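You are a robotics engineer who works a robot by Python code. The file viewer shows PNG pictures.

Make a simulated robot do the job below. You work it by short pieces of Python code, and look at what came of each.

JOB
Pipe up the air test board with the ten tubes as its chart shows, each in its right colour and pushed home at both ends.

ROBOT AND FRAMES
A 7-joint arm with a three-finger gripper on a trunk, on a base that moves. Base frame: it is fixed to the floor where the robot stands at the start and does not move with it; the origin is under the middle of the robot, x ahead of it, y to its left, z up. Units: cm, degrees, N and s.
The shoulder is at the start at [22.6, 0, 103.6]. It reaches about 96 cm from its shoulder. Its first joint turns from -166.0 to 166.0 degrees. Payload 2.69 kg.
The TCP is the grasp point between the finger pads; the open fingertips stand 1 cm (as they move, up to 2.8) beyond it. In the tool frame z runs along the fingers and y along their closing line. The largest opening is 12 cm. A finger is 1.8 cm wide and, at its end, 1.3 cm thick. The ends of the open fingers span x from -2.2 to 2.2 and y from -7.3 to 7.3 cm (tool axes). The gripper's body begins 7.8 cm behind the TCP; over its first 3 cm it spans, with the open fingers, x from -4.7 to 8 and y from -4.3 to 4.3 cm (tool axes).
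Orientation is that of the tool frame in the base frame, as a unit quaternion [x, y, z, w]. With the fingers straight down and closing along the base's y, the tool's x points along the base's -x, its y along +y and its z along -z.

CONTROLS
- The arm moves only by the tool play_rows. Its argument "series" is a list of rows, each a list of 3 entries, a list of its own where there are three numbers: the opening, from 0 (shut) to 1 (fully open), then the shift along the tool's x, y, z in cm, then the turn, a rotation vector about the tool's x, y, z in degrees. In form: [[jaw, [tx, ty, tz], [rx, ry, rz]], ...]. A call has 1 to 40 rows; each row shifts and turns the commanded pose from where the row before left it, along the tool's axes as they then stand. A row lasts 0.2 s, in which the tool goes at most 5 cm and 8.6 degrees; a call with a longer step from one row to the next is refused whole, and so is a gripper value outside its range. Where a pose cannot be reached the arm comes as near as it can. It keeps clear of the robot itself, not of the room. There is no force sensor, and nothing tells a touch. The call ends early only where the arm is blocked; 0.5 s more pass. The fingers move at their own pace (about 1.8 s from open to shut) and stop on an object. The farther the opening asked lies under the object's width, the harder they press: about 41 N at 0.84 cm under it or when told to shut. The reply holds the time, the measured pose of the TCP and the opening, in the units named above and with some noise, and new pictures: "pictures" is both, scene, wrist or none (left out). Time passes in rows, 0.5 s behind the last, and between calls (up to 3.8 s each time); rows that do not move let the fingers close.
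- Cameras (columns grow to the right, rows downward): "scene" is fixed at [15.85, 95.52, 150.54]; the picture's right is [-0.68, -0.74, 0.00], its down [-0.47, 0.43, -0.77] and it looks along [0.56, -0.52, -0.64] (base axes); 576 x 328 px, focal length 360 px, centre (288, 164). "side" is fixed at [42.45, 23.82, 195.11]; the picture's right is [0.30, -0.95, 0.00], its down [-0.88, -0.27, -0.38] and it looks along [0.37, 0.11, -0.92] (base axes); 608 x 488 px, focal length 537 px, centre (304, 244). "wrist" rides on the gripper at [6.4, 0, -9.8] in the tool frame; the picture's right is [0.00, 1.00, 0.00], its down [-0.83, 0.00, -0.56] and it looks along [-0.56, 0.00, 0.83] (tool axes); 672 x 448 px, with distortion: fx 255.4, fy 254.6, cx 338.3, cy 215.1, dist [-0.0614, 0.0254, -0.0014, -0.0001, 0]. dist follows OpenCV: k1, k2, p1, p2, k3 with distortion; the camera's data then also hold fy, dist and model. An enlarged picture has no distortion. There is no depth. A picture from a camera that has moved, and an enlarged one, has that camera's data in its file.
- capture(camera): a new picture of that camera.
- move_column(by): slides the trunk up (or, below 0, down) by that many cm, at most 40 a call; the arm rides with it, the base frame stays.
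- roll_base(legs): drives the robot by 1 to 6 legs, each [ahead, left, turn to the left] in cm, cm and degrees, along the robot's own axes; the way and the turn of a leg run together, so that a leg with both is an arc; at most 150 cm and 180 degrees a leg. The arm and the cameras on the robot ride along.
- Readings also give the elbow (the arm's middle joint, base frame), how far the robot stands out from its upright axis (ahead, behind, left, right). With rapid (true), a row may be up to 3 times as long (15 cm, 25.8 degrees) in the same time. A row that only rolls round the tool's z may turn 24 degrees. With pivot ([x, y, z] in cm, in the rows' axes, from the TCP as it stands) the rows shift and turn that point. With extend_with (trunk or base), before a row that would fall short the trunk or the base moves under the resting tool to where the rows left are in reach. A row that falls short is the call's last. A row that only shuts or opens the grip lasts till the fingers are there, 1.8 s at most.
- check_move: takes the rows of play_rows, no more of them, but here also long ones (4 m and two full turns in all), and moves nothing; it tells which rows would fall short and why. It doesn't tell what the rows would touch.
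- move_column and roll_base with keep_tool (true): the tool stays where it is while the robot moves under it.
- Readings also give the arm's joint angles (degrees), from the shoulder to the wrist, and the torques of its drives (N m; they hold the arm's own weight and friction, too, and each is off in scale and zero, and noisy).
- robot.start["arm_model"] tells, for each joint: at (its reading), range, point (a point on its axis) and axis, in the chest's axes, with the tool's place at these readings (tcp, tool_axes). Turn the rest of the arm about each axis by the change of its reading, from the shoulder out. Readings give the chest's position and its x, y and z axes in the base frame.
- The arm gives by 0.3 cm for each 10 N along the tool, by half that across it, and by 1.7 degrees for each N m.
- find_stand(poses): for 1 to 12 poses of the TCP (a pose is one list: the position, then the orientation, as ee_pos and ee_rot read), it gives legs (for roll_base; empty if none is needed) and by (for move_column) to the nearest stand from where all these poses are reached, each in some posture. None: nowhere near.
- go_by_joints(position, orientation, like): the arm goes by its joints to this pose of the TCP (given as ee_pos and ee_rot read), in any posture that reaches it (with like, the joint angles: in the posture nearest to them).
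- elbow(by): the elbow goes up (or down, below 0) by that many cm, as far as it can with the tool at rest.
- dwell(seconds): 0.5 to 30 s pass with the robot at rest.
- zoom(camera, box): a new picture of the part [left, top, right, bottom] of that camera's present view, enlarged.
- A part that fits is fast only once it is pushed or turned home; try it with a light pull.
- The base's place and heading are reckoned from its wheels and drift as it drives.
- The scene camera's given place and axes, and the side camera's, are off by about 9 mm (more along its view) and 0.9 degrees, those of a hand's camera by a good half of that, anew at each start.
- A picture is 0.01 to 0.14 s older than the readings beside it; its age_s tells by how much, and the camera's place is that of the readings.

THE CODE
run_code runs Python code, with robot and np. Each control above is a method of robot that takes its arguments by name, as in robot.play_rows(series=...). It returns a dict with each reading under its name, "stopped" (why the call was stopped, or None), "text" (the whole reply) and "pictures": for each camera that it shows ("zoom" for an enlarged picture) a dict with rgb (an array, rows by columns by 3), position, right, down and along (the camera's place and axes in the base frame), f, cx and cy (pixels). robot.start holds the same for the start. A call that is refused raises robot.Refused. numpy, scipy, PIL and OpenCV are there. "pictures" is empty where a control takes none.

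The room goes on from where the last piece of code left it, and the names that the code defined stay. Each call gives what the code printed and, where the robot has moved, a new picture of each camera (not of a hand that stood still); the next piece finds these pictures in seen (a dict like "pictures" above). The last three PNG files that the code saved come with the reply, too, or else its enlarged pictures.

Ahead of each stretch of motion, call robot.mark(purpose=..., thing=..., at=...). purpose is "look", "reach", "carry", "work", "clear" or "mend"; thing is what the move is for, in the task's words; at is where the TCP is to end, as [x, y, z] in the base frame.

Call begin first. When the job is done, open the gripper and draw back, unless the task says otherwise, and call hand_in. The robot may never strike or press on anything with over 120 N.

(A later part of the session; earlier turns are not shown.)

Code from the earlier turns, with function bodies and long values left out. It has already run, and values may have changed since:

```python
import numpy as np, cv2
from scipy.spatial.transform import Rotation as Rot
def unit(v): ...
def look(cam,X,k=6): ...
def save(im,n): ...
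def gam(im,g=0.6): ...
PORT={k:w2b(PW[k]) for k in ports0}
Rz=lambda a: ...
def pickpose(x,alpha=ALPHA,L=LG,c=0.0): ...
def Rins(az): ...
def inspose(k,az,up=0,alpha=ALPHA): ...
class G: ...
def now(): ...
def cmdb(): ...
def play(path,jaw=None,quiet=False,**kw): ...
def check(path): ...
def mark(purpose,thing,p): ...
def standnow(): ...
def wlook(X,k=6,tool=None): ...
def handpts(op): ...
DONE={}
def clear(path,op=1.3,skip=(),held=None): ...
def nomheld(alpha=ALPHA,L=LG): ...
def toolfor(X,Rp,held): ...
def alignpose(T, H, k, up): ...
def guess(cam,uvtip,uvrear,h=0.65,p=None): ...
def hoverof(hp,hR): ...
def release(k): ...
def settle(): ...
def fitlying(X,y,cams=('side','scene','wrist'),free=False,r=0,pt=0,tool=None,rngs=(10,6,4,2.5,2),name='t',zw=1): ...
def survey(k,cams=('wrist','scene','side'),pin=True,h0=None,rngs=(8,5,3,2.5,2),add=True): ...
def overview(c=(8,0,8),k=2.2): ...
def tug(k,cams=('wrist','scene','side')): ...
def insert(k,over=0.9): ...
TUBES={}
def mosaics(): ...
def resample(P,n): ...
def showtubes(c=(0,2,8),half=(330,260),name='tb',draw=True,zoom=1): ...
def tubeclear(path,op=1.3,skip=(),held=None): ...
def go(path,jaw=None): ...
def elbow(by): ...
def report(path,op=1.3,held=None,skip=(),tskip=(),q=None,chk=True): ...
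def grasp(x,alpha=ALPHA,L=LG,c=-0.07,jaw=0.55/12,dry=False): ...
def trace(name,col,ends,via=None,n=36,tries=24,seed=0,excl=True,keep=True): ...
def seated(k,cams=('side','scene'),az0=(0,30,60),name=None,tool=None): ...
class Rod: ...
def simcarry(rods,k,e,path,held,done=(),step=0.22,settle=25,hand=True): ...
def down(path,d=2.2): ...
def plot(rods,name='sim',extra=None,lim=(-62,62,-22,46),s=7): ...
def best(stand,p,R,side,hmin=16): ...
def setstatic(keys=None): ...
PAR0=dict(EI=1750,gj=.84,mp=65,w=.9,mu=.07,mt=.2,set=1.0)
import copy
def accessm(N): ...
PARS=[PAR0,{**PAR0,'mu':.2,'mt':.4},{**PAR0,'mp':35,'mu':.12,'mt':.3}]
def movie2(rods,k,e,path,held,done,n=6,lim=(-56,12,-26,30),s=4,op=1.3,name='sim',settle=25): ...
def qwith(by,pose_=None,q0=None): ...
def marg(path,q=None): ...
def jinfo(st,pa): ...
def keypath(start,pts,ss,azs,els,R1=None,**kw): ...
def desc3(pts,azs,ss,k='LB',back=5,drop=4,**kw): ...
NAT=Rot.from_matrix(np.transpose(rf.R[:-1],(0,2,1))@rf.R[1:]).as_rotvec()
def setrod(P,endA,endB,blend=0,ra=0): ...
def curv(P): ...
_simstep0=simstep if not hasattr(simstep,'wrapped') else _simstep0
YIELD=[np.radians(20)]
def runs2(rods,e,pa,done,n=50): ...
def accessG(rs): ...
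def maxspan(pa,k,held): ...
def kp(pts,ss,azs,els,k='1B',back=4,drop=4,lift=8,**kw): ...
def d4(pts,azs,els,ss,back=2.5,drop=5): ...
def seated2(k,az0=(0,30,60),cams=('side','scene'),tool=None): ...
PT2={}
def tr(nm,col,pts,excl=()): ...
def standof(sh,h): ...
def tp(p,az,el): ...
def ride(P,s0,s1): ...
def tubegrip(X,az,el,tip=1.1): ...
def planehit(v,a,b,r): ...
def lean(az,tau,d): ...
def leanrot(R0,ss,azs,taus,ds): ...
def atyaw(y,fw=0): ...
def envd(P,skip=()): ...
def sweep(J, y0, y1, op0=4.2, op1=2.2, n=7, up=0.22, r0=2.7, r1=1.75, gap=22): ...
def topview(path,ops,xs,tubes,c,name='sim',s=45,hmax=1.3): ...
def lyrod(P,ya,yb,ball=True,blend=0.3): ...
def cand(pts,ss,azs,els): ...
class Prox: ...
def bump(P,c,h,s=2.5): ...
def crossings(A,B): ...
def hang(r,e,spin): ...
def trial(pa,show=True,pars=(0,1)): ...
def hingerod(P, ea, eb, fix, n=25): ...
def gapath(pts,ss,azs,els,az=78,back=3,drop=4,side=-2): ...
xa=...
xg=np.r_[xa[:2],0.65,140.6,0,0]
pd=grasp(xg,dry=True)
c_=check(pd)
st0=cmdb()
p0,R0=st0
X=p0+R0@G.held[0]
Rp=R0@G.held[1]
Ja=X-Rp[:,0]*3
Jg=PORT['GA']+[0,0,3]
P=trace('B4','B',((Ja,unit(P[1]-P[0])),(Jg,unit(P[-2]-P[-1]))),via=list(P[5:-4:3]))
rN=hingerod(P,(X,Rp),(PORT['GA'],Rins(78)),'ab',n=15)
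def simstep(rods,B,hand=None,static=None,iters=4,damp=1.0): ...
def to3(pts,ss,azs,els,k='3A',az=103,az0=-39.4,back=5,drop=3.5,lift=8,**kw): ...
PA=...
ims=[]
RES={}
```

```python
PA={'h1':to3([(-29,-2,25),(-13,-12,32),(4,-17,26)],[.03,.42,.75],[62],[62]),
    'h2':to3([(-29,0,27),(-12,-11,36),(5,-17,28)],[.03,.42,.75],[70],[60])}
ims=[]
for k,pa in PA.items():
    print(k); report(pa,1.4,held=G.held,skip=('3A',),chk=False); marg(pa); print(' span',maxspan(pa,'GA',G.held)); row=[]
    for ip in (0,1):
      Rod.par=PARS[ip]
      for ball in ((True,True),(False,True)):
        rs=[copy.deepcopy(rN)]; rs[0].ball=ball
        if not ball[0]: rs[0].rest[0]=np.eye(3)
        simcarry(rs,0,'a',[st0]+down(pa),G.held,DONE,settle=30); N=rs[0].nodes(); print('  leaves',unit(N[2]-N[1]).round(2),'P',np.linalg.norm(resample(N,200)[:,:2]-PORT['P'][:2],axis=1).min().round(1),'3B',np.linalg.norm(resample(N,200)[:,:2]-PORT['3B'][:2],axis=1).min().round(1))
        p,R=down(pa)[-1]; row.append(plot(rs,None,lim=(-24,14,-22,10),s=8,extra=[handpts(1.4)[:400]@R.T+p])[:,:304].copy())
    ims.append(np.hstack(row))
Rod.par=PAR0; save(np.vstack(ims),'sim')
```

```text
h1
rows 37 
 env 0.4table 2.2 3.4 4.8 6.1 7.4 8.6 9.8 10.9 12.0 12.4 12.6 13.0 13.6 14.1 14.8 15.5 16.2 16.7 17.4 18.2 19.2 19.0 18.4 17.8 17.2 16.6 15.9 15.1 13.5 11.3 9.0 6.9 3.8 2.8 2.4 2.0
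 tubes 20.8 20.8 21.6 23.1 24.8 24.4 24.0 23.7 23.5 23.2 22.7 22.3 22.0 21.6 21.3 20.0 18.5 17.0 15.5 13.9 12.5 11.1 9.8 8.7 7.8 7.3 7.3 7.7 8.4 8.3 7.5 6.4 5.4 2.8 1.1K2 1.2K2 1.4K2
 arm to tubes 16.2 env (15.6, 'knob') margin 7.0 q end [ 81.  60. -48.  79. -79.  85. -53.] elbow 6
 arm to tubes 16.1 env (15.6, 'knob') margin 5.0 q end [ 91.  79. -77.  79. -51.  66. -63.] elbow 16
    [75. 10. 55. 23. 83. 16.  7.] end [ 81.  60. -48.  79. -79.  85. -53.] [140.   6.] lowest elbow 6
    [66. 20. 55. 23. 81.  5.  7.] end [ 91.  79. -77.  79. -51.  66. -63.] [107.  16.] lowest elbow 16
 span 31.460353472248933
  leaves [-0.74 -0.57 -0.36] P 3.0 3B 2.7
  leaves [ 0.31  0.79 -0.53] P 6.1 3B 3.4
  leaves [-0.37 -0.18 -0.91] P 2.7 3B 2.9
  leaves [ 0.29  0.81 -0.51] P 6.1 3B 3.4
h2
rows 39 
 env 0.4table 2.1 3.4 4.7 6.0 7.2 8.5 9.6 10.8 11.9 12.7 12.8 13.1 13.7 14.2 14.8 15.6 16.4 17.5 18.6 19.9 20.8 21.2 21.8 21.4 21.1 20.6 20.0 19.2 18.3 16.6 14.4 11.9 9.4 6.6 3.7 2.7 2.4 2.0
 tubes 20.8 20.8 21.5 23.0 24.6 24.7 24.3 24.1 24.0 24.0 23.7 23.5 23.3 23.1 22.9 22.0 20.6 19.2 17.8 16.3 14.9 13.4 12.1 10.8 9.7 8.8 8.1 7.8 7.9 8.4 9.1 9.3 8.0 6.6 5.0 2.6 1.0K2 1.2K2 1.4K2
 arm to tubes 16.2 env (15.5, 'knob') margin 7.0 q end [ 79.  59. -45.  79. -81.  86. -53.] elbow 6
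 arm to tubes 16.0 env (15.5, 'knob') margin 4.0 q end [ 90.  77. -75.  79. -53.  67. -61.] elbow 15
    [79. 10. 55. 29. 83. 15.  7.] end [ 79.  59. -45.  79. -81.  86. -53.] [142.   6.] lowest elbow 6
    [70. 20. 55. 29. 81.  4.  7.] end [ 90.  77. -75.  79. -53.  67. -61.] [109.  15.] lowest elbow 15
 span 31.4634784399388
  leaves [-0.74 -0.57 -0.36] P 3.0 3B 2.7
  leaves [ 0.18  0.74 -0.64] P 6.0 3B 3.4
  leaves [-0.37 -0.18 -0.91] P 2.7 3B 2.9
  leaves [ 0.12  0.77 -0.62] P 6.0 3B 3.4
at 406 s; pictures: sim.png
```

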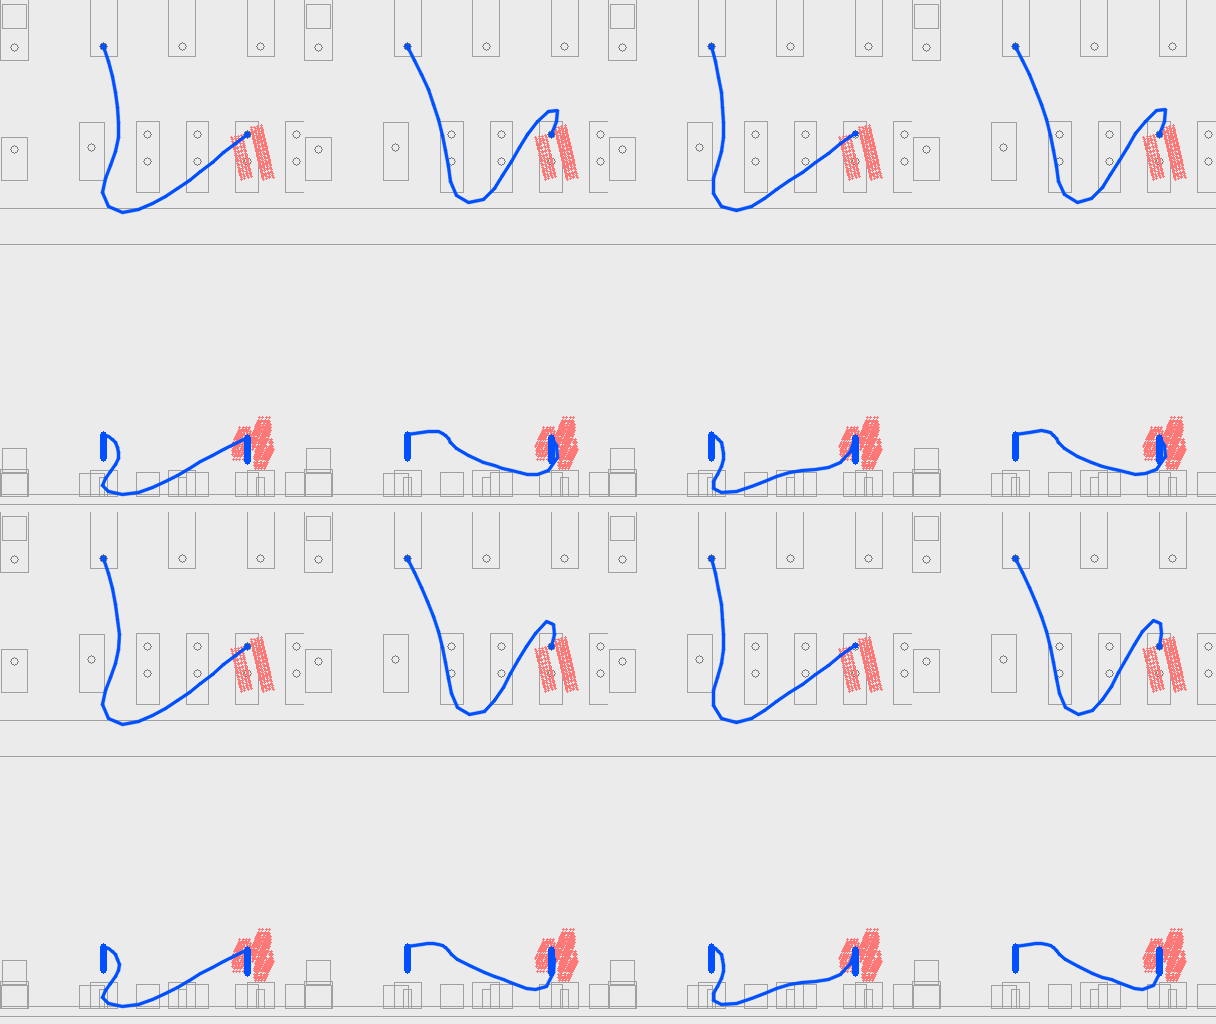

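```python
pa=keypath(st0,[p0+[0,0,8],(-29,-2,23),(-14,-12,30),(0,-15,26)],[.03,.55,1],[-39.4,50,112],[118,70,62],vmax=3.6)
report(pa,1.4,held=G.held); marg(pa); c_=check(pa)
rs=[copy.deepcopy(rN)]; movie2(rs,0,'a',[st0]+pa,G.held,DONE,n=6,lim=(-40,16,-26,18),s=4,settle=30)
```

```text
rows 30 every row is in reach
 env 0.4table 1.9table 3.2 4.7 6.1 7.5 8.7 9.9 11.0 11.8 11.9 12.1 12.7 13.2 13.8 14.3 14.5 15.0 15.7 16.5 17.4 16.7 15.8 15.2 14.6 14.2 14.0 13.7 13.3 13.2
 tubes 20.8 21.0 22.2 24.0 25.0 24.7 24.2 23.7 23.2 22.4 21.7 21.1 20.4 19.8 19.0 17.3 15.7 14.2 12.7 11.2 9.8 8.6 7.5 6.8 6.6 7.0 7.9 8.3 8.6 8.5
 arm to tubes 16.2 env (15.6, 'knob') margin 6.0 q end [ 80.  91. -51.  82. -73. 109. -39.] elbow 25
 arm to tubes 16.2 env (15.6, 'knob') margin 4.0 q end [ 82.  93. -54.  82. -71. 106. -39.] elbow 26
    [80.  9. 55. 27. 88.  6.  7.] end [ 80.  91. -51.  82. -73. 109. -39.] [121.  25.] lowest elbow 24
    [79. 20. 55. 27. 83.  4.  7.] end [ 82.  93. -54.  82. -71. 106. -39.] [117.  26.] lowest elbow 26
at 406 s; pictures: scene, wrist, side, sim.png
```

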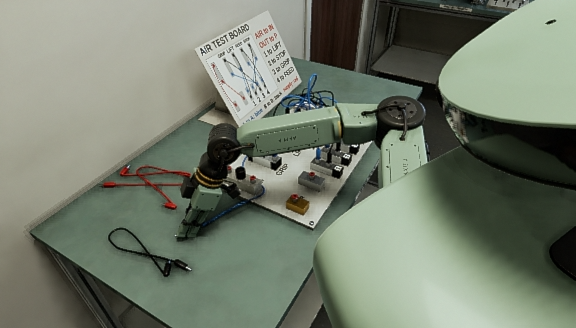

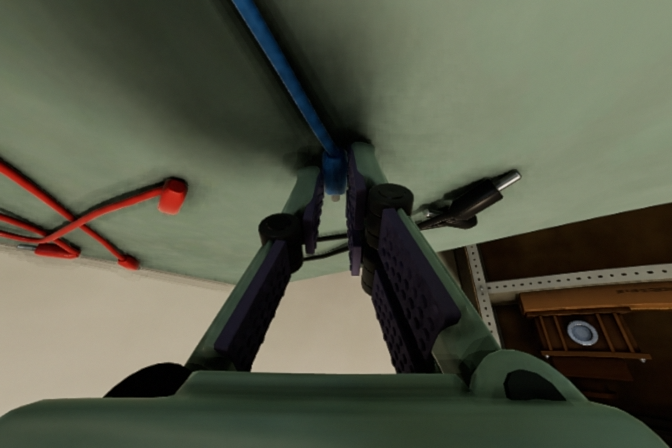

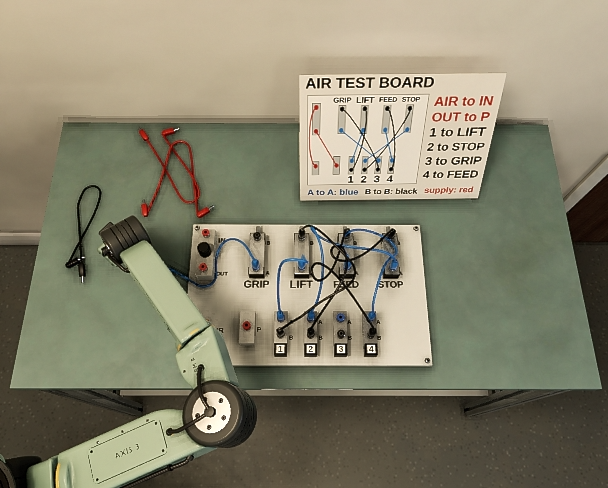

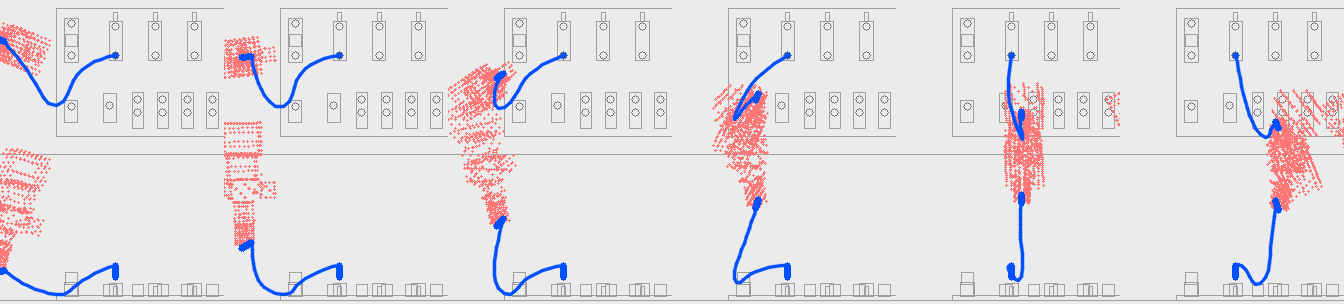

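```python
pa=keypath(st0,[p0+[0,0,8],(-29,-2,23),(-14,-12,29),(0,-15,25)],[.03,.55,1],[-39.4,50,112],[118,68,58],vmax=3.6)
c_=check(pa); print(c_)
if 'every row' in c_:
    mark('carry',G.thing,pa[-1][0]); go(pa)
    overview(c=(-4,-7,13),k=2.8)
```

```text
every row is in reach
t 412.6 tcp [  0.29 -14.92  25.1 ] err [0.29 0.08 0.1 ] [-0.15  0.07 -0.02] open 1.36 q [ 85.  93. -57.  83. -66. 101. -42.] tau [ 0.77 17.1   7.    1.48  0.76 -0.73 -0.21] stop None
swivel, elbow h [114.  26.]
at 413 s; pictures: scene, wrist, side, v1.png, v2.png
```

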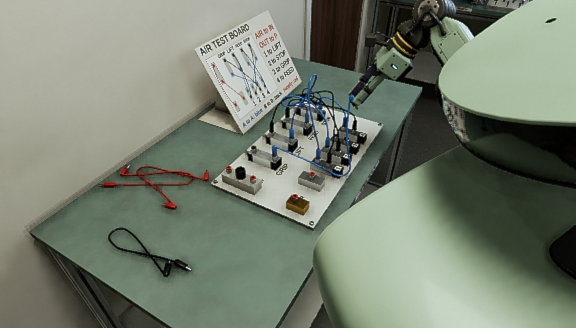

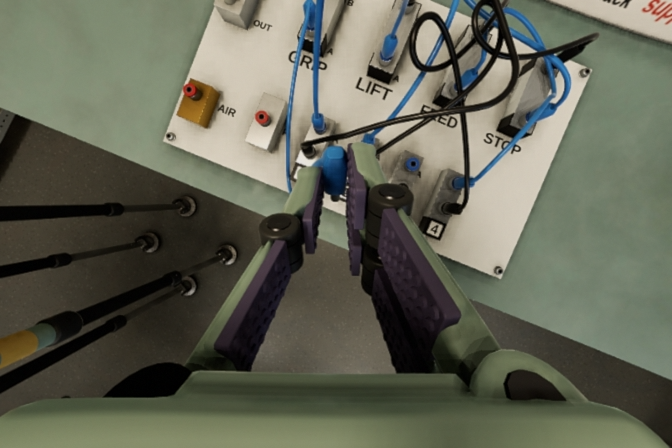

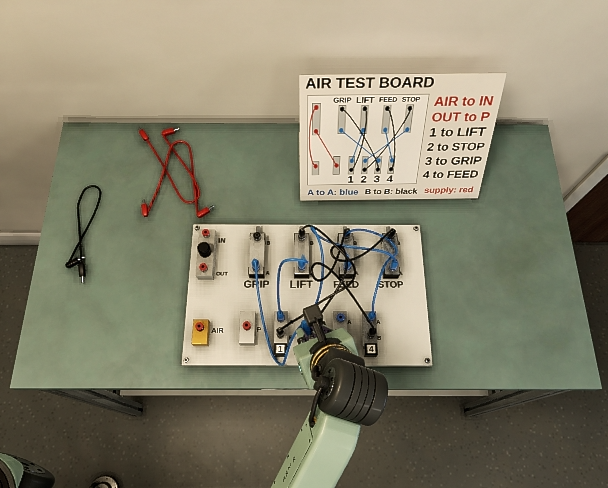

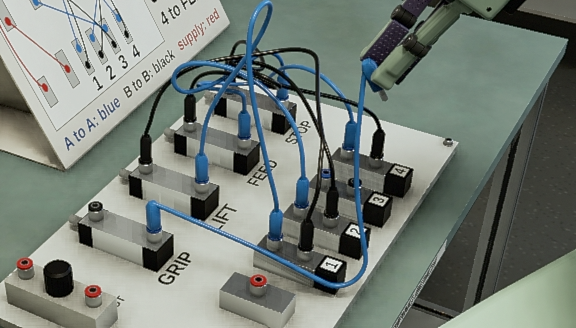

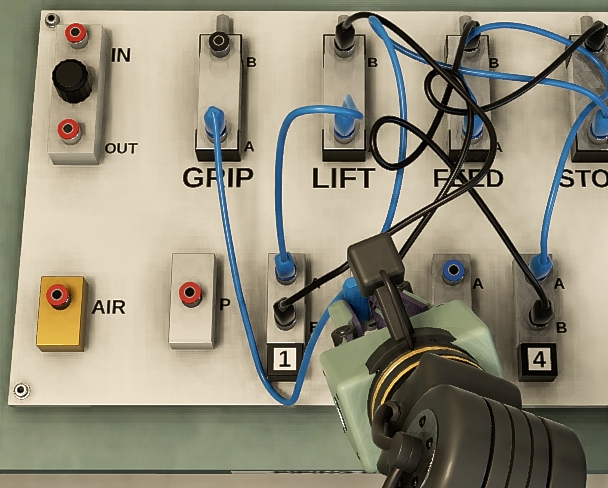

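```python
st0=cmdb(); p0,R0=st0; G.M=mosaics(); X=p0+R0@G.held[0]; Rp=R0@G.held[1]; Ja=X-Rp[:,0]*3
P=trace('B4','B',((Ja,unit([-.2,-.1,-1])),(Jg,unit([.1,-1,-.05]))),via=[(-2,-14,17),(-3.2,-15,10),(-5,-15.8,6),(-7.5,-13,6),(-9.2,-6,7.5)]); PT2['B4']=P; showtubes(c=(-2,-4,10),zoom=1); TUBES.pop('B4')
print(np.round(resample(P,12),1).tolist())
rN=hingerod(P,(X,Rp),(PORT['GA'],Rins(78)),'ab',n=15)
def to3b(pts,ss,azs,els,k='3A',az=103,back=5,drop=3,az0=112,el0=58,**kw):
    gp,gR=toolfor(PORT[k]+[0,0,2.3],Rins(az),G.held); a=Rz(az)[:,0]
    return keypath(st0,[*pts,gp-a*back+[0,0,drop],gp+[0,0,1],gp],ss,[az0]+azs+[az],[el0]+els+[28],R1=gR,**{**dict(vmax=2.8),**kw})
PA={'direct':to3b([(7,-17,21)],[0,.3,.8],[110],[50]),
    'south':to3b([(6,-20,21),(9,-21,12)],[0,.5,.85],[112],[55],drop=1.5),
    'east':to3b([(9,-19,20),(11,-19,12)],[0,.55,.88],[122],[55],drop=1.5)}
for k,pa in PA.items():
    print(k); report(pa,1.4,held=G.held,skip=('3A',),chk=False); print(' span',maxspan(pa,'GA',G.held))
    for ip in (0,1,2):
        Rod.par=PARS[ip]; rs=[copy.deepcopy(rN)]; simcarry(rs,0,'a',[st0]+down(pa),G.held,DONE,settle=30); N=rs[0].nodes(); D=resample(N,200); print('  leaves',unit(N[2]-N[1]).round(2),'P',np.linalg.norm(D[:,:2]-PORT['P'][:2],axis=1).min().round(1),'3B',np.linalg.norm(D[:,:2]-PORT['3B'][:2],axis=1).min().round(1),'front',D[:,1].min().round(1))
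Rod.par=PAR0
```

```text
B4 cost [1.37] top [ -1.05 -12.41  24.11]
[[-1.0, -12.4, 24.1], [-2.0, -12.9, 20.3], [-2.9, -13.4, 16.4], [-3.5, -14.0, 12.5], [-4.2, -15.2, 8.8], [-5.1, -16.4, 5.1], [-7.1, -14.2, 2.8], [-8.3, -10.8, 4.2], [-9.2, -7.3, 5.9], [-9.9, -3.5, 7.0], [-10.5, 0.3, 8.0], [-11.0, 4.2, 8.7]]
model off by 0.6
direct
rows 12 
 env 12.0 11.5 10.6 9.7 8.7 7.7 5.7 4.0 3.0 2.6 2.3 2.0
 tubes 7.6 7.4 7.0 6.6 6.5 6.2 4.8 3.2 1.9K2 1.1K2 1.3K2 1.4K2
 arm to tubes 18.2 env (17.6, '4B') margin 15.0 q end [ 86.  67. -60.  79. -69.  77. -56.] elbow 9
 arm to tubes 18.2 env (17.6, '4B') margin 15.0 q end [ 92.  83. -83.  79. -44.  62. -66.] elbow 18
 span 26.147479915055815
  leaves [-0.75 -0.55 -0.37] P 2.7 3B 2.7 front -16.9
  leaves [-0.75 -0.55 -0.37] P 2.7 3B 2.7 front -16.9
  leaves [-0.75 -0.55 -0.37] P 2.7 3B 2.7 front -16.9
south
rows 15 
 env 12.1 11.7 11.2 10.8 10.6 9.8 7.8 5.6 3.9 3.4 2.4 2.3 2.2 2.3 2.0
 tubes 7.7 7.6 7.7 8.2 9.1 9.4 7.9 6.3 4.8 3.6 2.7 1.9K2 1.3K2 1.3K2 1.4K2
 arm to tubes 18.2 env (17.6, '4B') margin 14.0 q end [ 86.  67. -60.  79. -69.  77. -56.] elbow 9
 arm to tubes 18.2 env (17.6, '4B') margin 15.0 q end [ 92.  83. -83.  79. -44.  62. -66.] elbow 18
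 span 28.5149484575258
  leaves [-0.75 -0.55 -0.37] P 2.7 3B 2.7 front -16.9
  leaves [-0.75 -0.55 -0.37] P 2.7 3B 2.7 front -16.9
  leaves [-0.75 -0.55 -0.37] P 2.7 3B 2.7 front -16.9
east
rows 16 
 env 12.1 11.7 11.2 10.7 10.6 9.8 8.2 6.3 4.5 3.4 2.9 2.1 2.1 2.2 2.3 2.0
 tubes 7.7 7.5 7.3 7.4 8.0 8.8 7.3 5.7 4.4 3.5 2.8 2.1 1.6K2 1.3K2 1.3K2 1.4K2
 arm to tubes 18.2 env (17.6, '4B') margin 9.0 q end [ 86.  67. -60.  79. -69.  77. -56.] elbow 9
 arm to tubes 18.2 env (17.6, '4B') margin 10.0 q end [ 92.  83. -83.  79. -44.  62. -66.] elbow 18
 span 28.8013980282005
  leaves [-0.75 -0.55 -0.37] P 2.7 3B 2.7 front -16.9
  leaves [-0.75 -0.55 -0.37] P 2.7 3B 2.7 front -16.9
  leaves [-0.75 -0.55 -0.37] P 2.7 3B 2.7 front -16.9
at 413 s; pictures: tb.png
```

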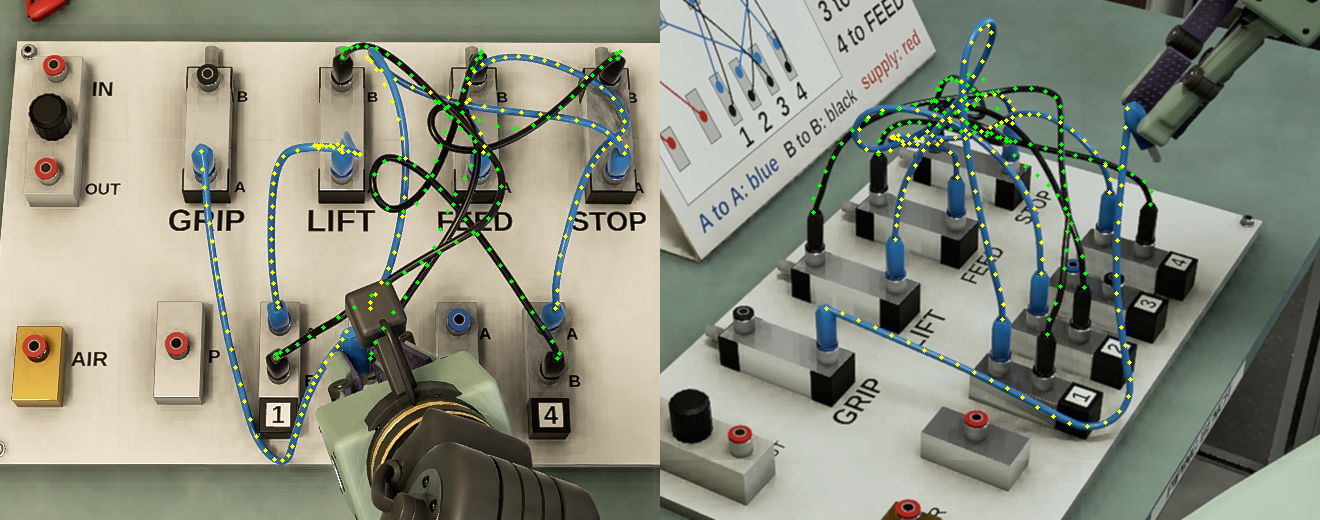

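```python
pa=to3b([(7,-19,21),(9,-18.5,13)],[0,.45,.85],[112],[54],drop=2)
report(pa,1.4,held=G.held,skip=('3A',))
mark('carry',G.thing,pa[-1][0]); go(pa)
T,H=survey('3A')
save(gam(look('scene',PORT['3A']+[-2,-1,3],5)['rgb']),'a'); save(gam(wlook(PORT['3A']+[0,0,2.5],2.4)['rgb']),'w')
```

```text
rows 14 every row is in reach
 env 12.1 11.6 11.1 10.6 10.2 9.1 7.1 5.2 4.0 2.8 2.6 2.3 2.3 2.0
 tubes 7.7 7.6 7.5 7.9 8.5 8.1 6.5 5.0 3.7 2.6 1.7K2 1.2K2 1.3K2 1.4K2
 arm to tubes 18.2 env (17.6, '4B') margin 14.0 q end [ 86.  67. -60.  79. -69.  77. -56.] elbow 9
 arm to tubes 18.2 env (17.6, '4B') margin 15.0 q end [ 92.  83. -83.  79. -44.  62. -66.] elbow 18
t 415.8 tcp [ 7.63 -9.6  10.03] err [ 0.09 -0.02  0.1 ] [-0.    0.26  0.17] open 1.36 q [ 85.  66. -58.  78. -70.  78. -55.] tau [ 0.46 18.45  6.88  4.28  1.59 -0.89 -0.13] stop None
swivel, elbow h [129.   9.]
['GB', '3B']
pnp [0.08 0.06 0.06 0.02 0.08 0.01] res 0.004022658285387381
held [-0.07 -0.08  0.12 -0.74 -0.02  0.01] sd [0.01 0.   0.01 0.64 0.16 0.11] rms 0.5
face [ 0.11 -0.21  2.26] tip [ 0.1  -0.21  0.88] dir [-0.01 -0.   -1.  ] true-cmd [ 0.18 -0.06 -0.11]
at 416 s; pictures: scene, wrist, side, t.png, a.png, w.png
```

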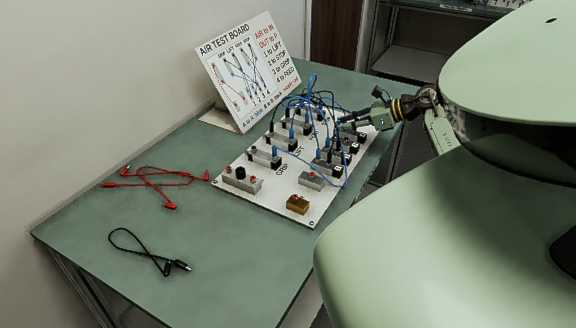

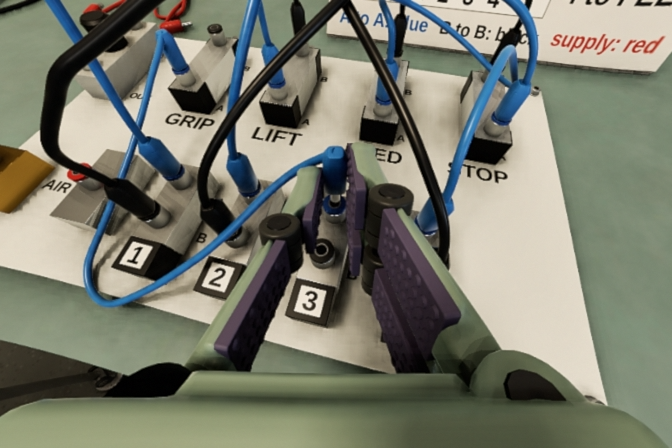

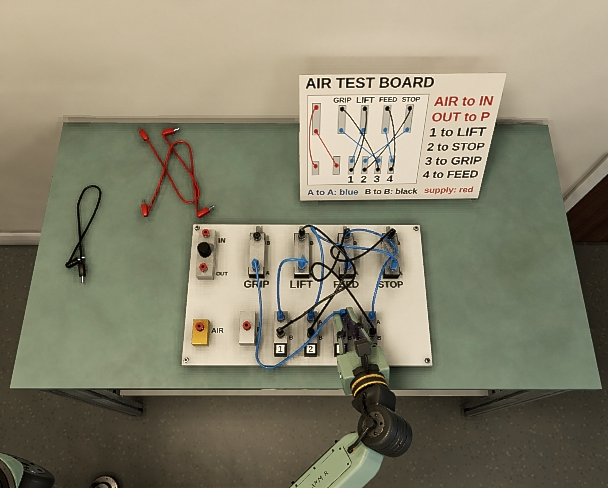

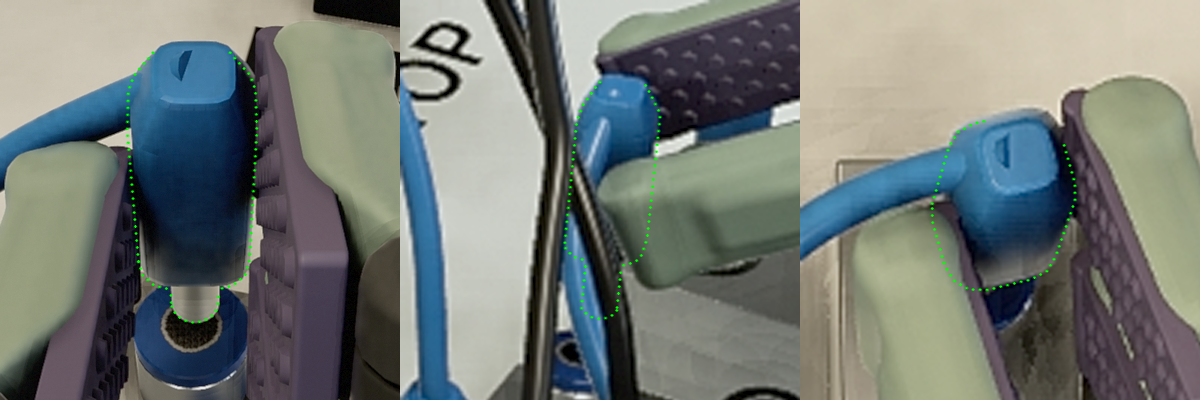

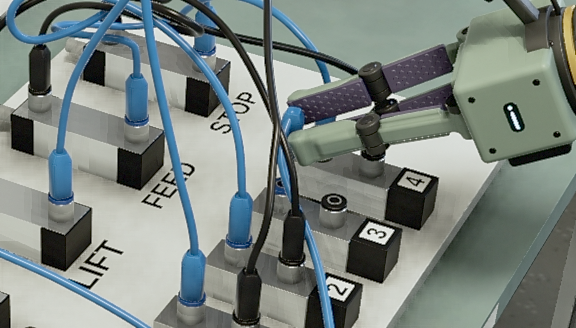

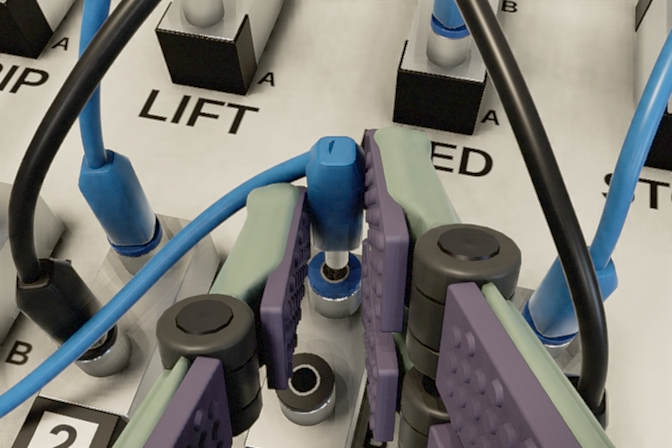

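```python
al=alignpose(T,H,'3A',0); print(clear([al],1.36,skip=('3A',)),clear([al],2.7,skip=('3A',)),clear([al],1.36))
if insert('3A'):
    f=tug('3A'); print('face',f)
save(gam(wlook(PORT['3A']+[0,0,1],4)['rgb']),'w')
```

```text
[(0.38, 'v6')] [(0.48, 'v6')] [(0.22, '3A')]
stage1 face 0.78 F [-1.   -2.53  5.72]
stage2 face 0.07 F [-0.3   0.91 13.25]
pull F [-2.75 -3.51 -4.85] face by reading 0.06
[]
held [ 0.24  0.04 -0.15 -0.31 -1.3   0.74] sd [0.01 0.01 0.01 0.69 0.35 0.17] rms 0.5
face [ 0.03  0.27 -0.08] tip [ 0.05  0.24 -1.46] dir [ 0.01 -0.02 -1.  ] true-cmd [ 0.23  0.07 -0.25]
face -0.08494361651466065
at 420 s; pictures: scene, wrist, side, t.png, w.png
```

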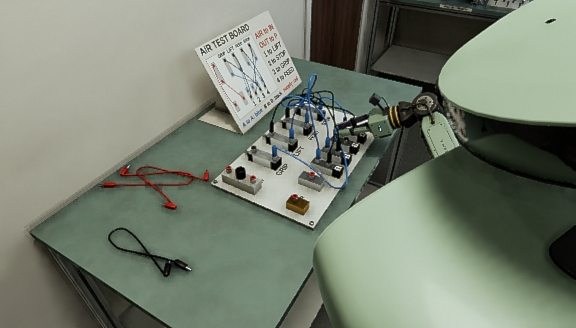

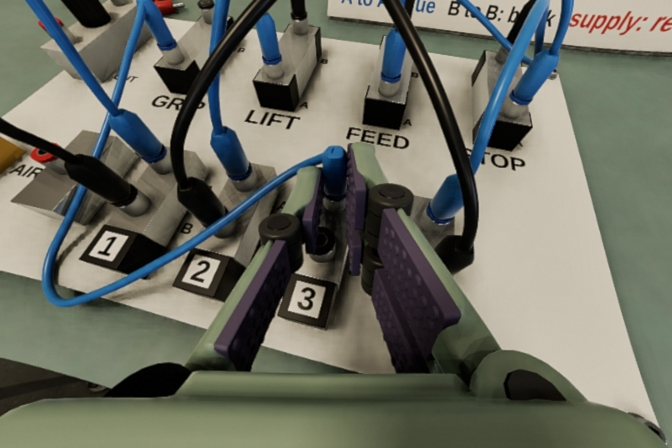

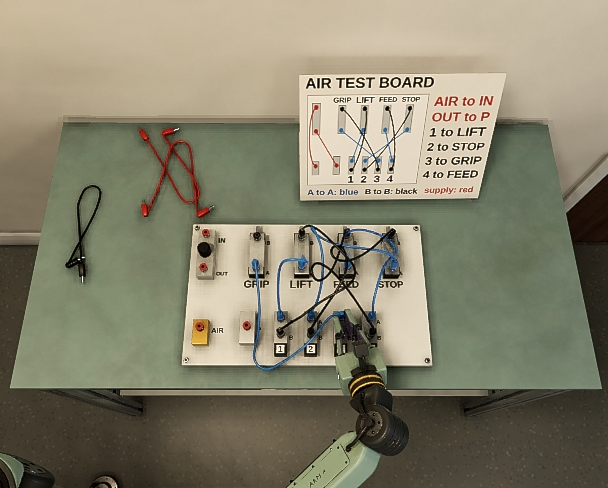

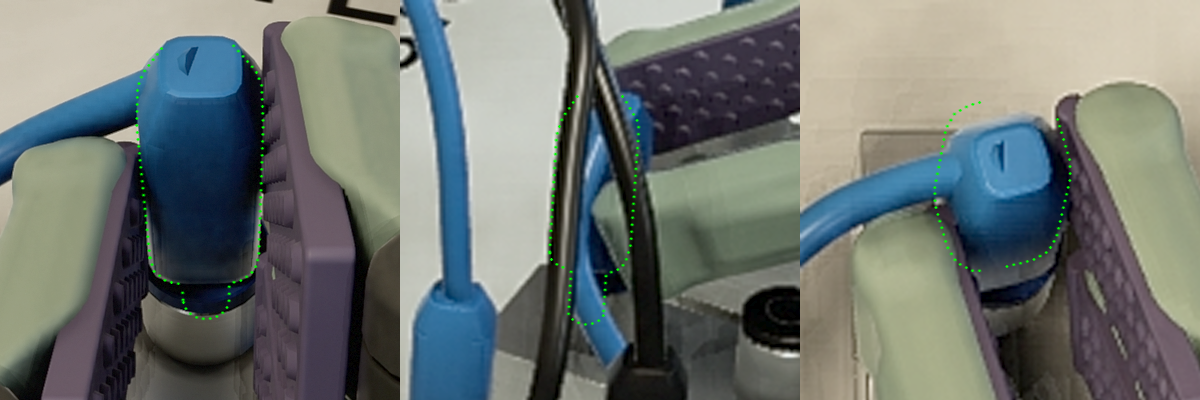

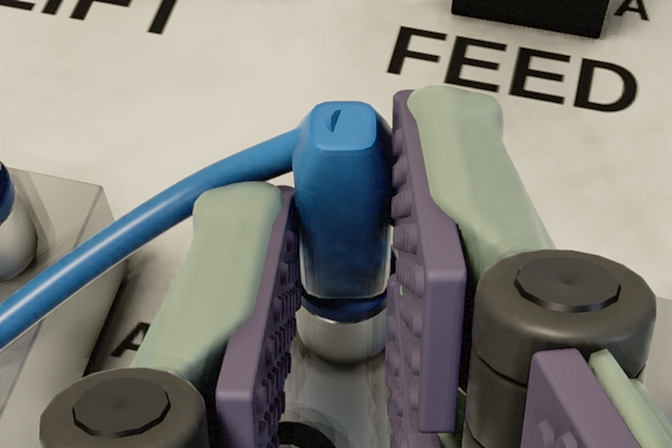

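```python
DONE['3A']='B4'; G.M=mosaics(); J3=PORT['3A']+[0,0,3]
P=trace('B4','B',((J3,unit([-.8,-.3,-.5])),(Jg,unit([.1,-1,-.1]))),via=[(2,-10.5,5.5),(-4,-15,3),(-9,-15.5,2),(-10.3,-10,4.5),(-10.2,-3,7)]); setstatic()
z=look('side',np.array([-51,6,.6])); G.z=z; save(gam(z['rgb']),'a'); showtubes(c=(-2,-4,6),zoom=1)
print([(a,best(standnow(),*inspose('GB',a,1),1),clear([inspose('GB',a,0)],2.7,skip=('GB','c-11'))[0],tubeclear([inspose('GB',a,0)],2.7)[0]) for a in (20,35,45,55,62,70,90,120)])
print([(a,clear([inspose('3B',a,0)],2.7,skip=('3B','v6'))[0],tubeclear([inspose('3B',a,0)],2.7)[0]) for a in (70,80,90,100,110,120)])
```

```text
B4 cost [2.1] top [-11.02   4.22   8.66]
[(20, 17, (1.47, 'knob'), (3.9, 'B4')), (35, 18, (1.97, 'knob'), (2.6, 'B4')), (45, 15, (1.16, 'GA'), (1.8, 'B4')), (55, 13, (0.17, 'GA'), (0.8, 'B4')), (62, 15, (-0.43, 'GA'), (0.1, 'B4')), (70, 20, (-0.7, 'GA'), (-0.0, 'B4')), (90, 26, (0.74, 'GA'), (1.2, 'B4')), (120, 26, (-0.35, 'GA'), (-0.1, 'K2'))]
[(70, (2.35, '3A'), (1.2, 'B4')), (80, (2.51, '3A'), (1.5, 'B4')), (90, (2.25, '3A'), (1.8, 'B4')), (100, (1.99, '3A'), (2.2, 'B4')), (110, (1.73, '3A'), (2.3, 'B4')), (120, (1.48, '3A'), (2.0, 'B4'))]
at 420 s; pictures: a.png, tb.png
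```

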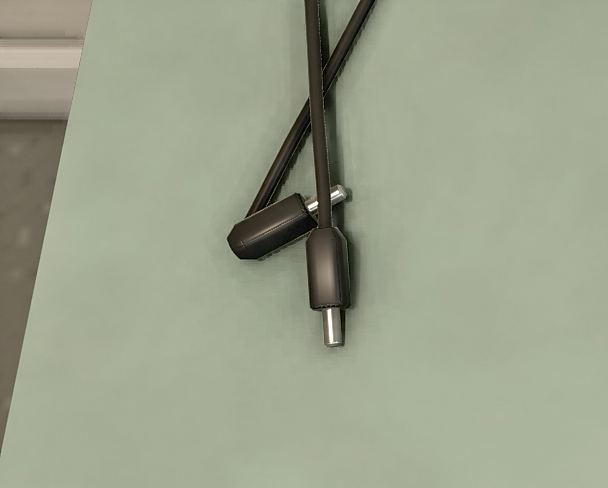

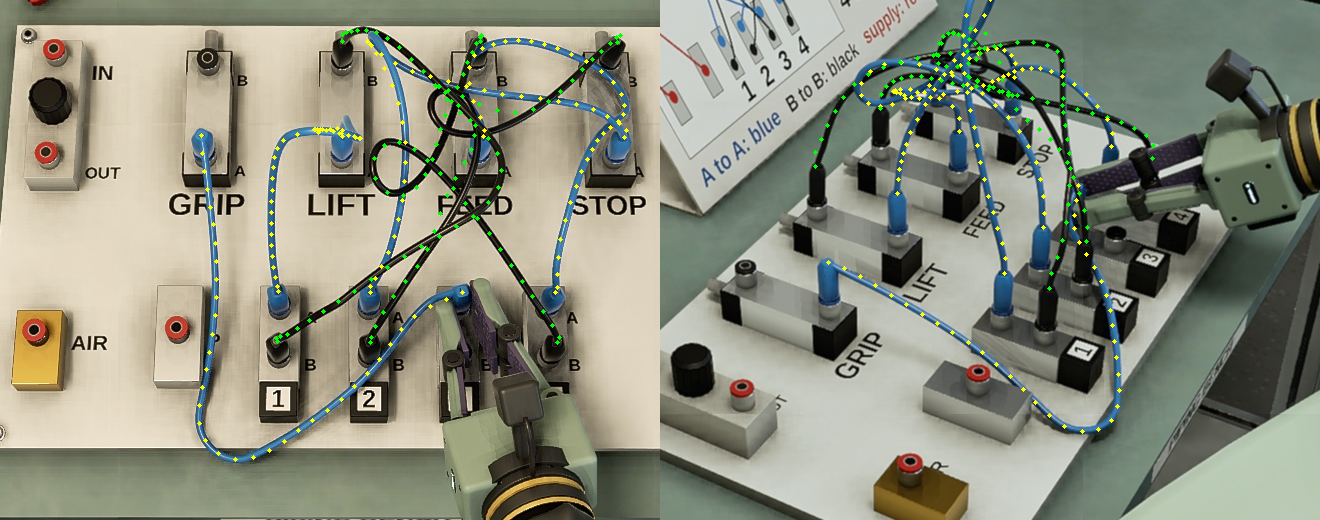

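```python
X,y=guess('side',(335,346),(324,227),p=G.z); xk=fitlying(X,y,cams=('side','scene'),free=True)
X,y=guess('side',(344,191),(240,245),p=G.z); xkb=np.r_[X,y,0,0]; print(xkb)
hp,hR=pickpose(np.r_[xk[:2],.65,xk[3],0,0]); hov=(hoverof(hp,hR),hR); st0=cmdb(); p0,R0=st0; azk=xk[3]+180
pa=keypath(st0,[p0-R0[:,2]*7+[0,0,1.2],(4,-21,17),(-20,-13,18),(-42,2,15),hov[0]+[0,1.5,3],hov[0]],[.1,.5,.95],[103,100,azk],[28,75,118],R1=hR,vmax=4.4)
for by in (0,8,14,20):
    q1=qwith(by); print(by,q1.round(0)); marg(pa,q1)
report(pa,2.7,q=qwith(14),skip=('3A',))
```

```text
length 4.78
plug [-49.53   3.57   0.59 -75.3    3.63   4.96] hand off [0. 0. 0.] sd [0.   0.01 0.01 0.17 0.41 1.42] rms 0.53
length 4.13
[-50.9    7.43   0.65  31.54   0.     0.  ]
0 [ 86.  64. -60.  79. -71.  77. -57.]
    [ 65.  12.  49.  23.  91.   6. 115.] end [  9. 104. -98.  86. -60. 107.  34.] [74. 30.] lowest elbow 8
    [ 71.  23.  58.  23.  81.   0. 115.] end [  9.  96. -89.  86. -67. 115.  38.] [87. 26.] lowest elbow 8
8 [ 92.  80. -82.  79. -48.  63. -66.]
    [ 55.   1.  26.  23. 109.  18. 106.] end [   2.  122. -121.   86.  -41.   92.   22.] [47. 39.] lowest elbow 16
    [ 60.  22.  57.  23.  91.   0. 106.] end [  9.  97. -90.  86. -66. 113.  38.] [85. 26.] lowest elbow 16
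14 [ 92.  91. -95.  79. -30.  56. -76.]
    [ 53.   0.  23.  23. 109.  18.  96.] end [   1.  124. -124.   86.  -39.   91.   21.] [44. 40.] lowest elbow 22
    [56. 14. 46. 23. 97.  7. 97.] end [   8.  107. -101.   86.  -57.  105.   33.] [70. 32.] lowest elbow 22
20 [  90.  101. -108.   79.   -9.   52.  -88.]
    [ 53.   0.  23.  23. 109.  19.  84.] end [   1.  124. -124.   86.  -39.   91.   20.] [44. 40.] lowest elbow 28
    [ 54.   5.  35.  23. 105.  14.  84.] end [   6.  116. -112.   86.  -48.   97.   27.] [57. 36.] lowest elbow 28
rows 25 every row is in reach
 env 1.2v6 1.63B 3.2 6.0 7.2 7.6 7.7 7.8 7.3 7.8 9.2 9.9 9.3 8.8 8.7 9.4 11.0 12.2 11.3 10.2 8.9 7.3 5.2 3.3 2.7
 tubes 0.2B4 1.6K2 2.8 5.6 6.4 5.6 4.4 3.7 4.6 6.3 8.5 10.9 13.1 14.8 16.6 18.6 20.7 23.1 25.4 27.7 30.1 32.6 34.7 35.7 35.8
 arm to tubes 17.9 env (16.7, 'table') margin 0.0 q end [   1.  124. -124.   86.  -39.   91.   21.] elbow 40
 arm to tubes 17.9 env (16.7, 'table') margin 7.0 q end [   8.  107. -101.   86.  -57.  105.   33.] elbow 32
at 420 s; pictures: scene, wrist, side, t.png
```

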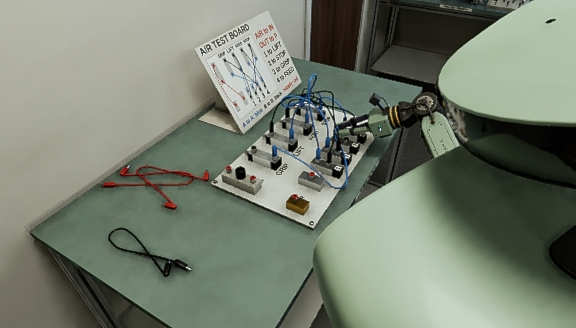

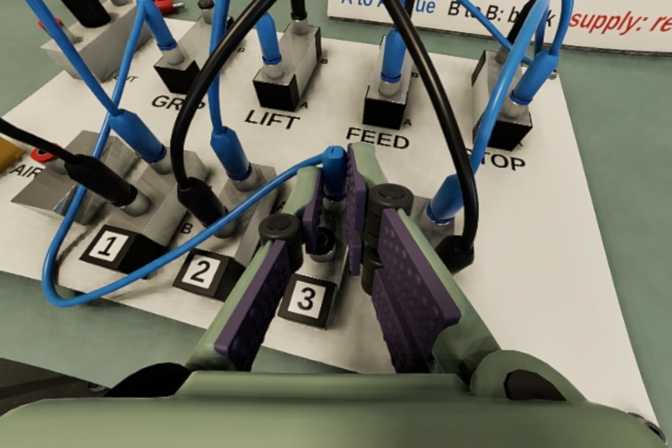

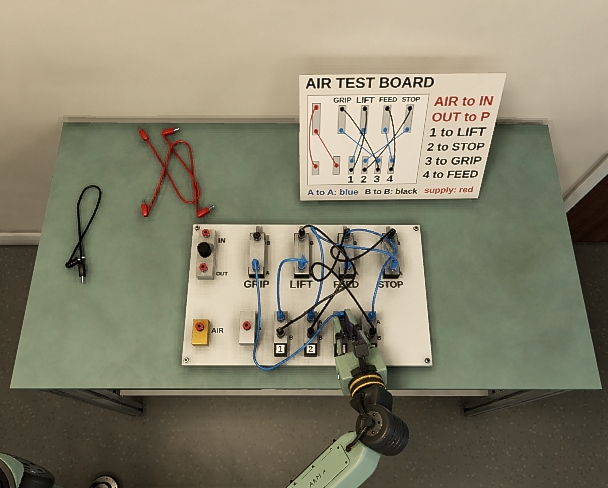

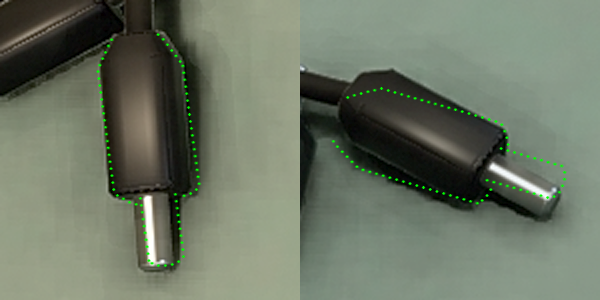

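```python
zi=look('side',np.array([-50,4.5,.8])); zs=look('scene',np.array([-50,4.5,.8]))
best_=[]
for pt in (8,14,20):
    x_=fitlying([-49.6,3.5,.75],-80,cams=('side','scene'),free=True,pt=pt,rngs=(16,10,6,3,2),zw=.3); best_.append(x_)
xk=best_[1]; xk=fitlying(xk[:3],xk[3],cams=('side','scene'),free=True,pt=xk[4],r=xk[5],zw=.3)
save(gam(zs['rgb']),'a')
```

```text
plug [-49.64   3.61   0.29 -82.05  22.6    0.15] hand off [0. 0. 0.] sd [0.   0.01 0.01 0.14 0.34 0.99] rms 0.55
plug [-49.67   3.58   0.36 -82.99  20.7   -1.11] hand off [0. 0. 0.] sd [0.   0.01 0.01 0.17 0.39 0.88] rms 0.56
plug [-49.7    3.55   0.43 -84.08  18.46  -2.5 ] hand off [0. 0. 0.] sd [0.   0.01 0.01 0.13 0.32 0.69] rms 0.49
plug [-49.64   3.61   0.29 -82.08  22.64  -0.18] hand off [0. 0. 0.] sd [0.   0.01 0.01 0.13 0.32 1.  ] rms 0.56
at 420 s; pictures: t.png, a.png
```

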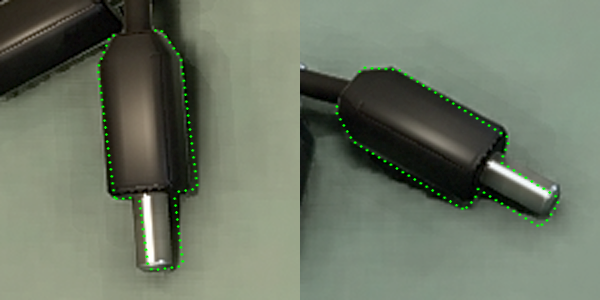

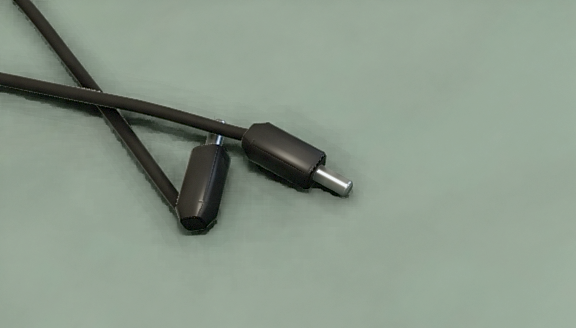

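```python
xk=np.array([-49.75,3.5,0.72,-84,13,0]); hp,hR=pickpose(xk); hov=(hoverof(hp,hR),hR)
release('3A'); elbow(11); st0=cmdb(); p0,R0=st0
pa=keypath(st0,[p0-R0[:,2]*7+[0,0,1.2],(4,-21,17),(-20,-13,17),(-42,1,13),hov[0]+[0,1,3],hov[0]],[.1,.5,.95],[103,100,96],[28,72,105],R1=hR,vmax=4.4)
c_=check(pa); print(c_); marg(pa); print(min(clear(pa[2:],2.7)),min(tubeclear(pa[2:],2.7)))
if 'every row' in c_:
    G.thing='black tube (GRIP B to 3 B)'; mark('reach',G.thing,hov[0]); go(pa)
    T=settle(); save(gam(wlook(xk[:3]+[0,1,0],3.5,T)['rgb']),'w'); xk=fitlying(xk[:3],xk[3],tool=T,free=True,pt=13,cams=('scene','wrist'),zw=3)
```

```text
t 422.4 tcp [ 7.64 -9.43  7.9 ] err [ 0.23 -0.05 -0.07] [ 0.02  0.25 -0.08] open 2.69 q [ 92.  84. -87.  78. -40.  60. -70.] tau [-0.46 17.4   8.62  2.33  1.56  0.02 -0.18] stop None
swivel, elbow h [96. 18.]
every row is in reach
    [ 55.   0.  37.  20. 107.  29. 102.] end [  15.  123. -110.   99.  -48.   81.   36.] [53. 41.] lowest elbow 19
    [ 59.  21.  58.  20.  92.  12. 103.] end [ 18. 102. -89.  99. -67.  99.  47.] [81. 30.] lowest elbow 18
(3.14, '4B') (2.8, 'K2')
t 427.6 tcp [-49.77   5.28   7.14] err [ 0.18 -0.18  0.33] [-0.1   0.17  0.11] open 2.74 q [ 19. 108. -94.  99. -62.  94.  45.] tau [ 0.53 15.26  7.95 -0.65  0.4   0.47 -0.13] stop None
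swivel, elbow h [74. 33.]
plug [-49.77   3.44   0.59 -83.66  18.55  -7.03] hand off [-0.1   0.09  0.02] sd [0.02 0.02 0.04 0.17 0.38 0.96] rms 0.5
at 428 s; pictures: scene, wrist, side, w.png, t.png
```

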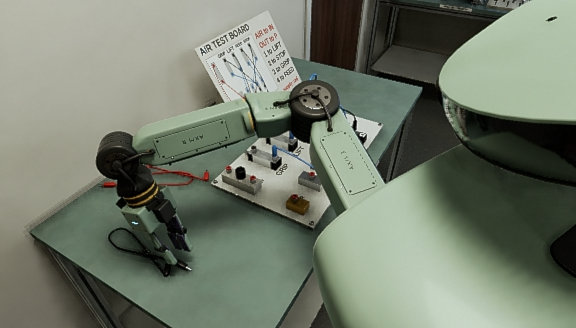

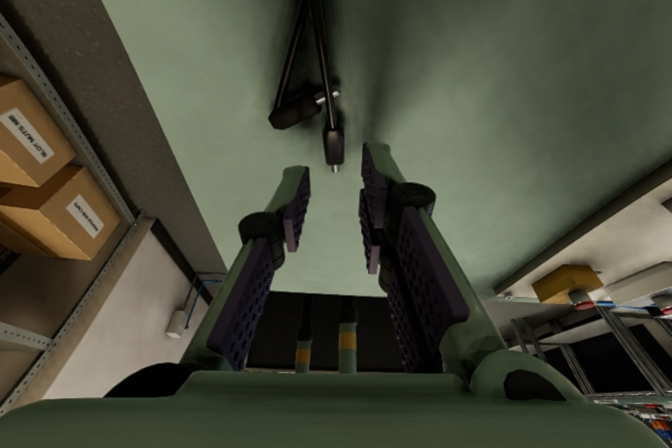

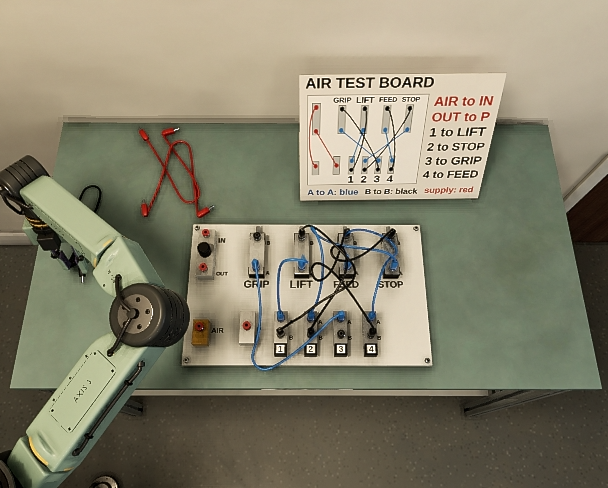

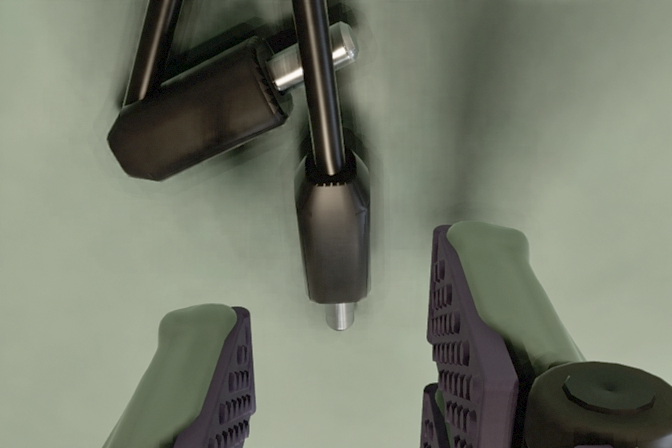

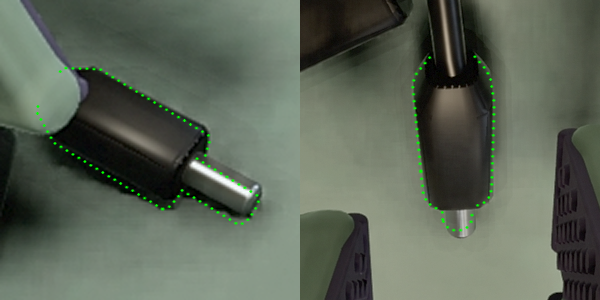

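```python
xg=np.array([xk[0],xk[1],0.66,-83.7,16,0]); pd=grasp(xg,dry=True); c_=check(pd); print(c_,clear(pd[-1:],2.2))
if 'every row' in c_:
    mark('reach',G.thing,pd[-1][0]); play(pd,2.2/12,quiet=True); play([pd[-1]],0.55/12); G.held=nomheld()
    tp_,tR=now(); c=tp_+tR@(G.held[0]-G.held[1][:,0]*.8); save(gam(wlook(c,5)['rgb']),'g'); _=seated('3A')
```

```text
every row is in reach [(0.64, 'table')]
t 430.3 tcp [-49.98   5.27   4.1 ] err [0.15 0.2  0.26] [-0.13  0.4  -0.1 ] open 1.3 q [ 20. 106. -95. 103. -66.  90.  47.] tau [ 0.48 15.01  7.73 -0.73  0.43  0.51 -0.22] stop None
3A face 0.0 az 8 rms 0.48
at 430 s; pictures: scene, wrist, side, g.png
```

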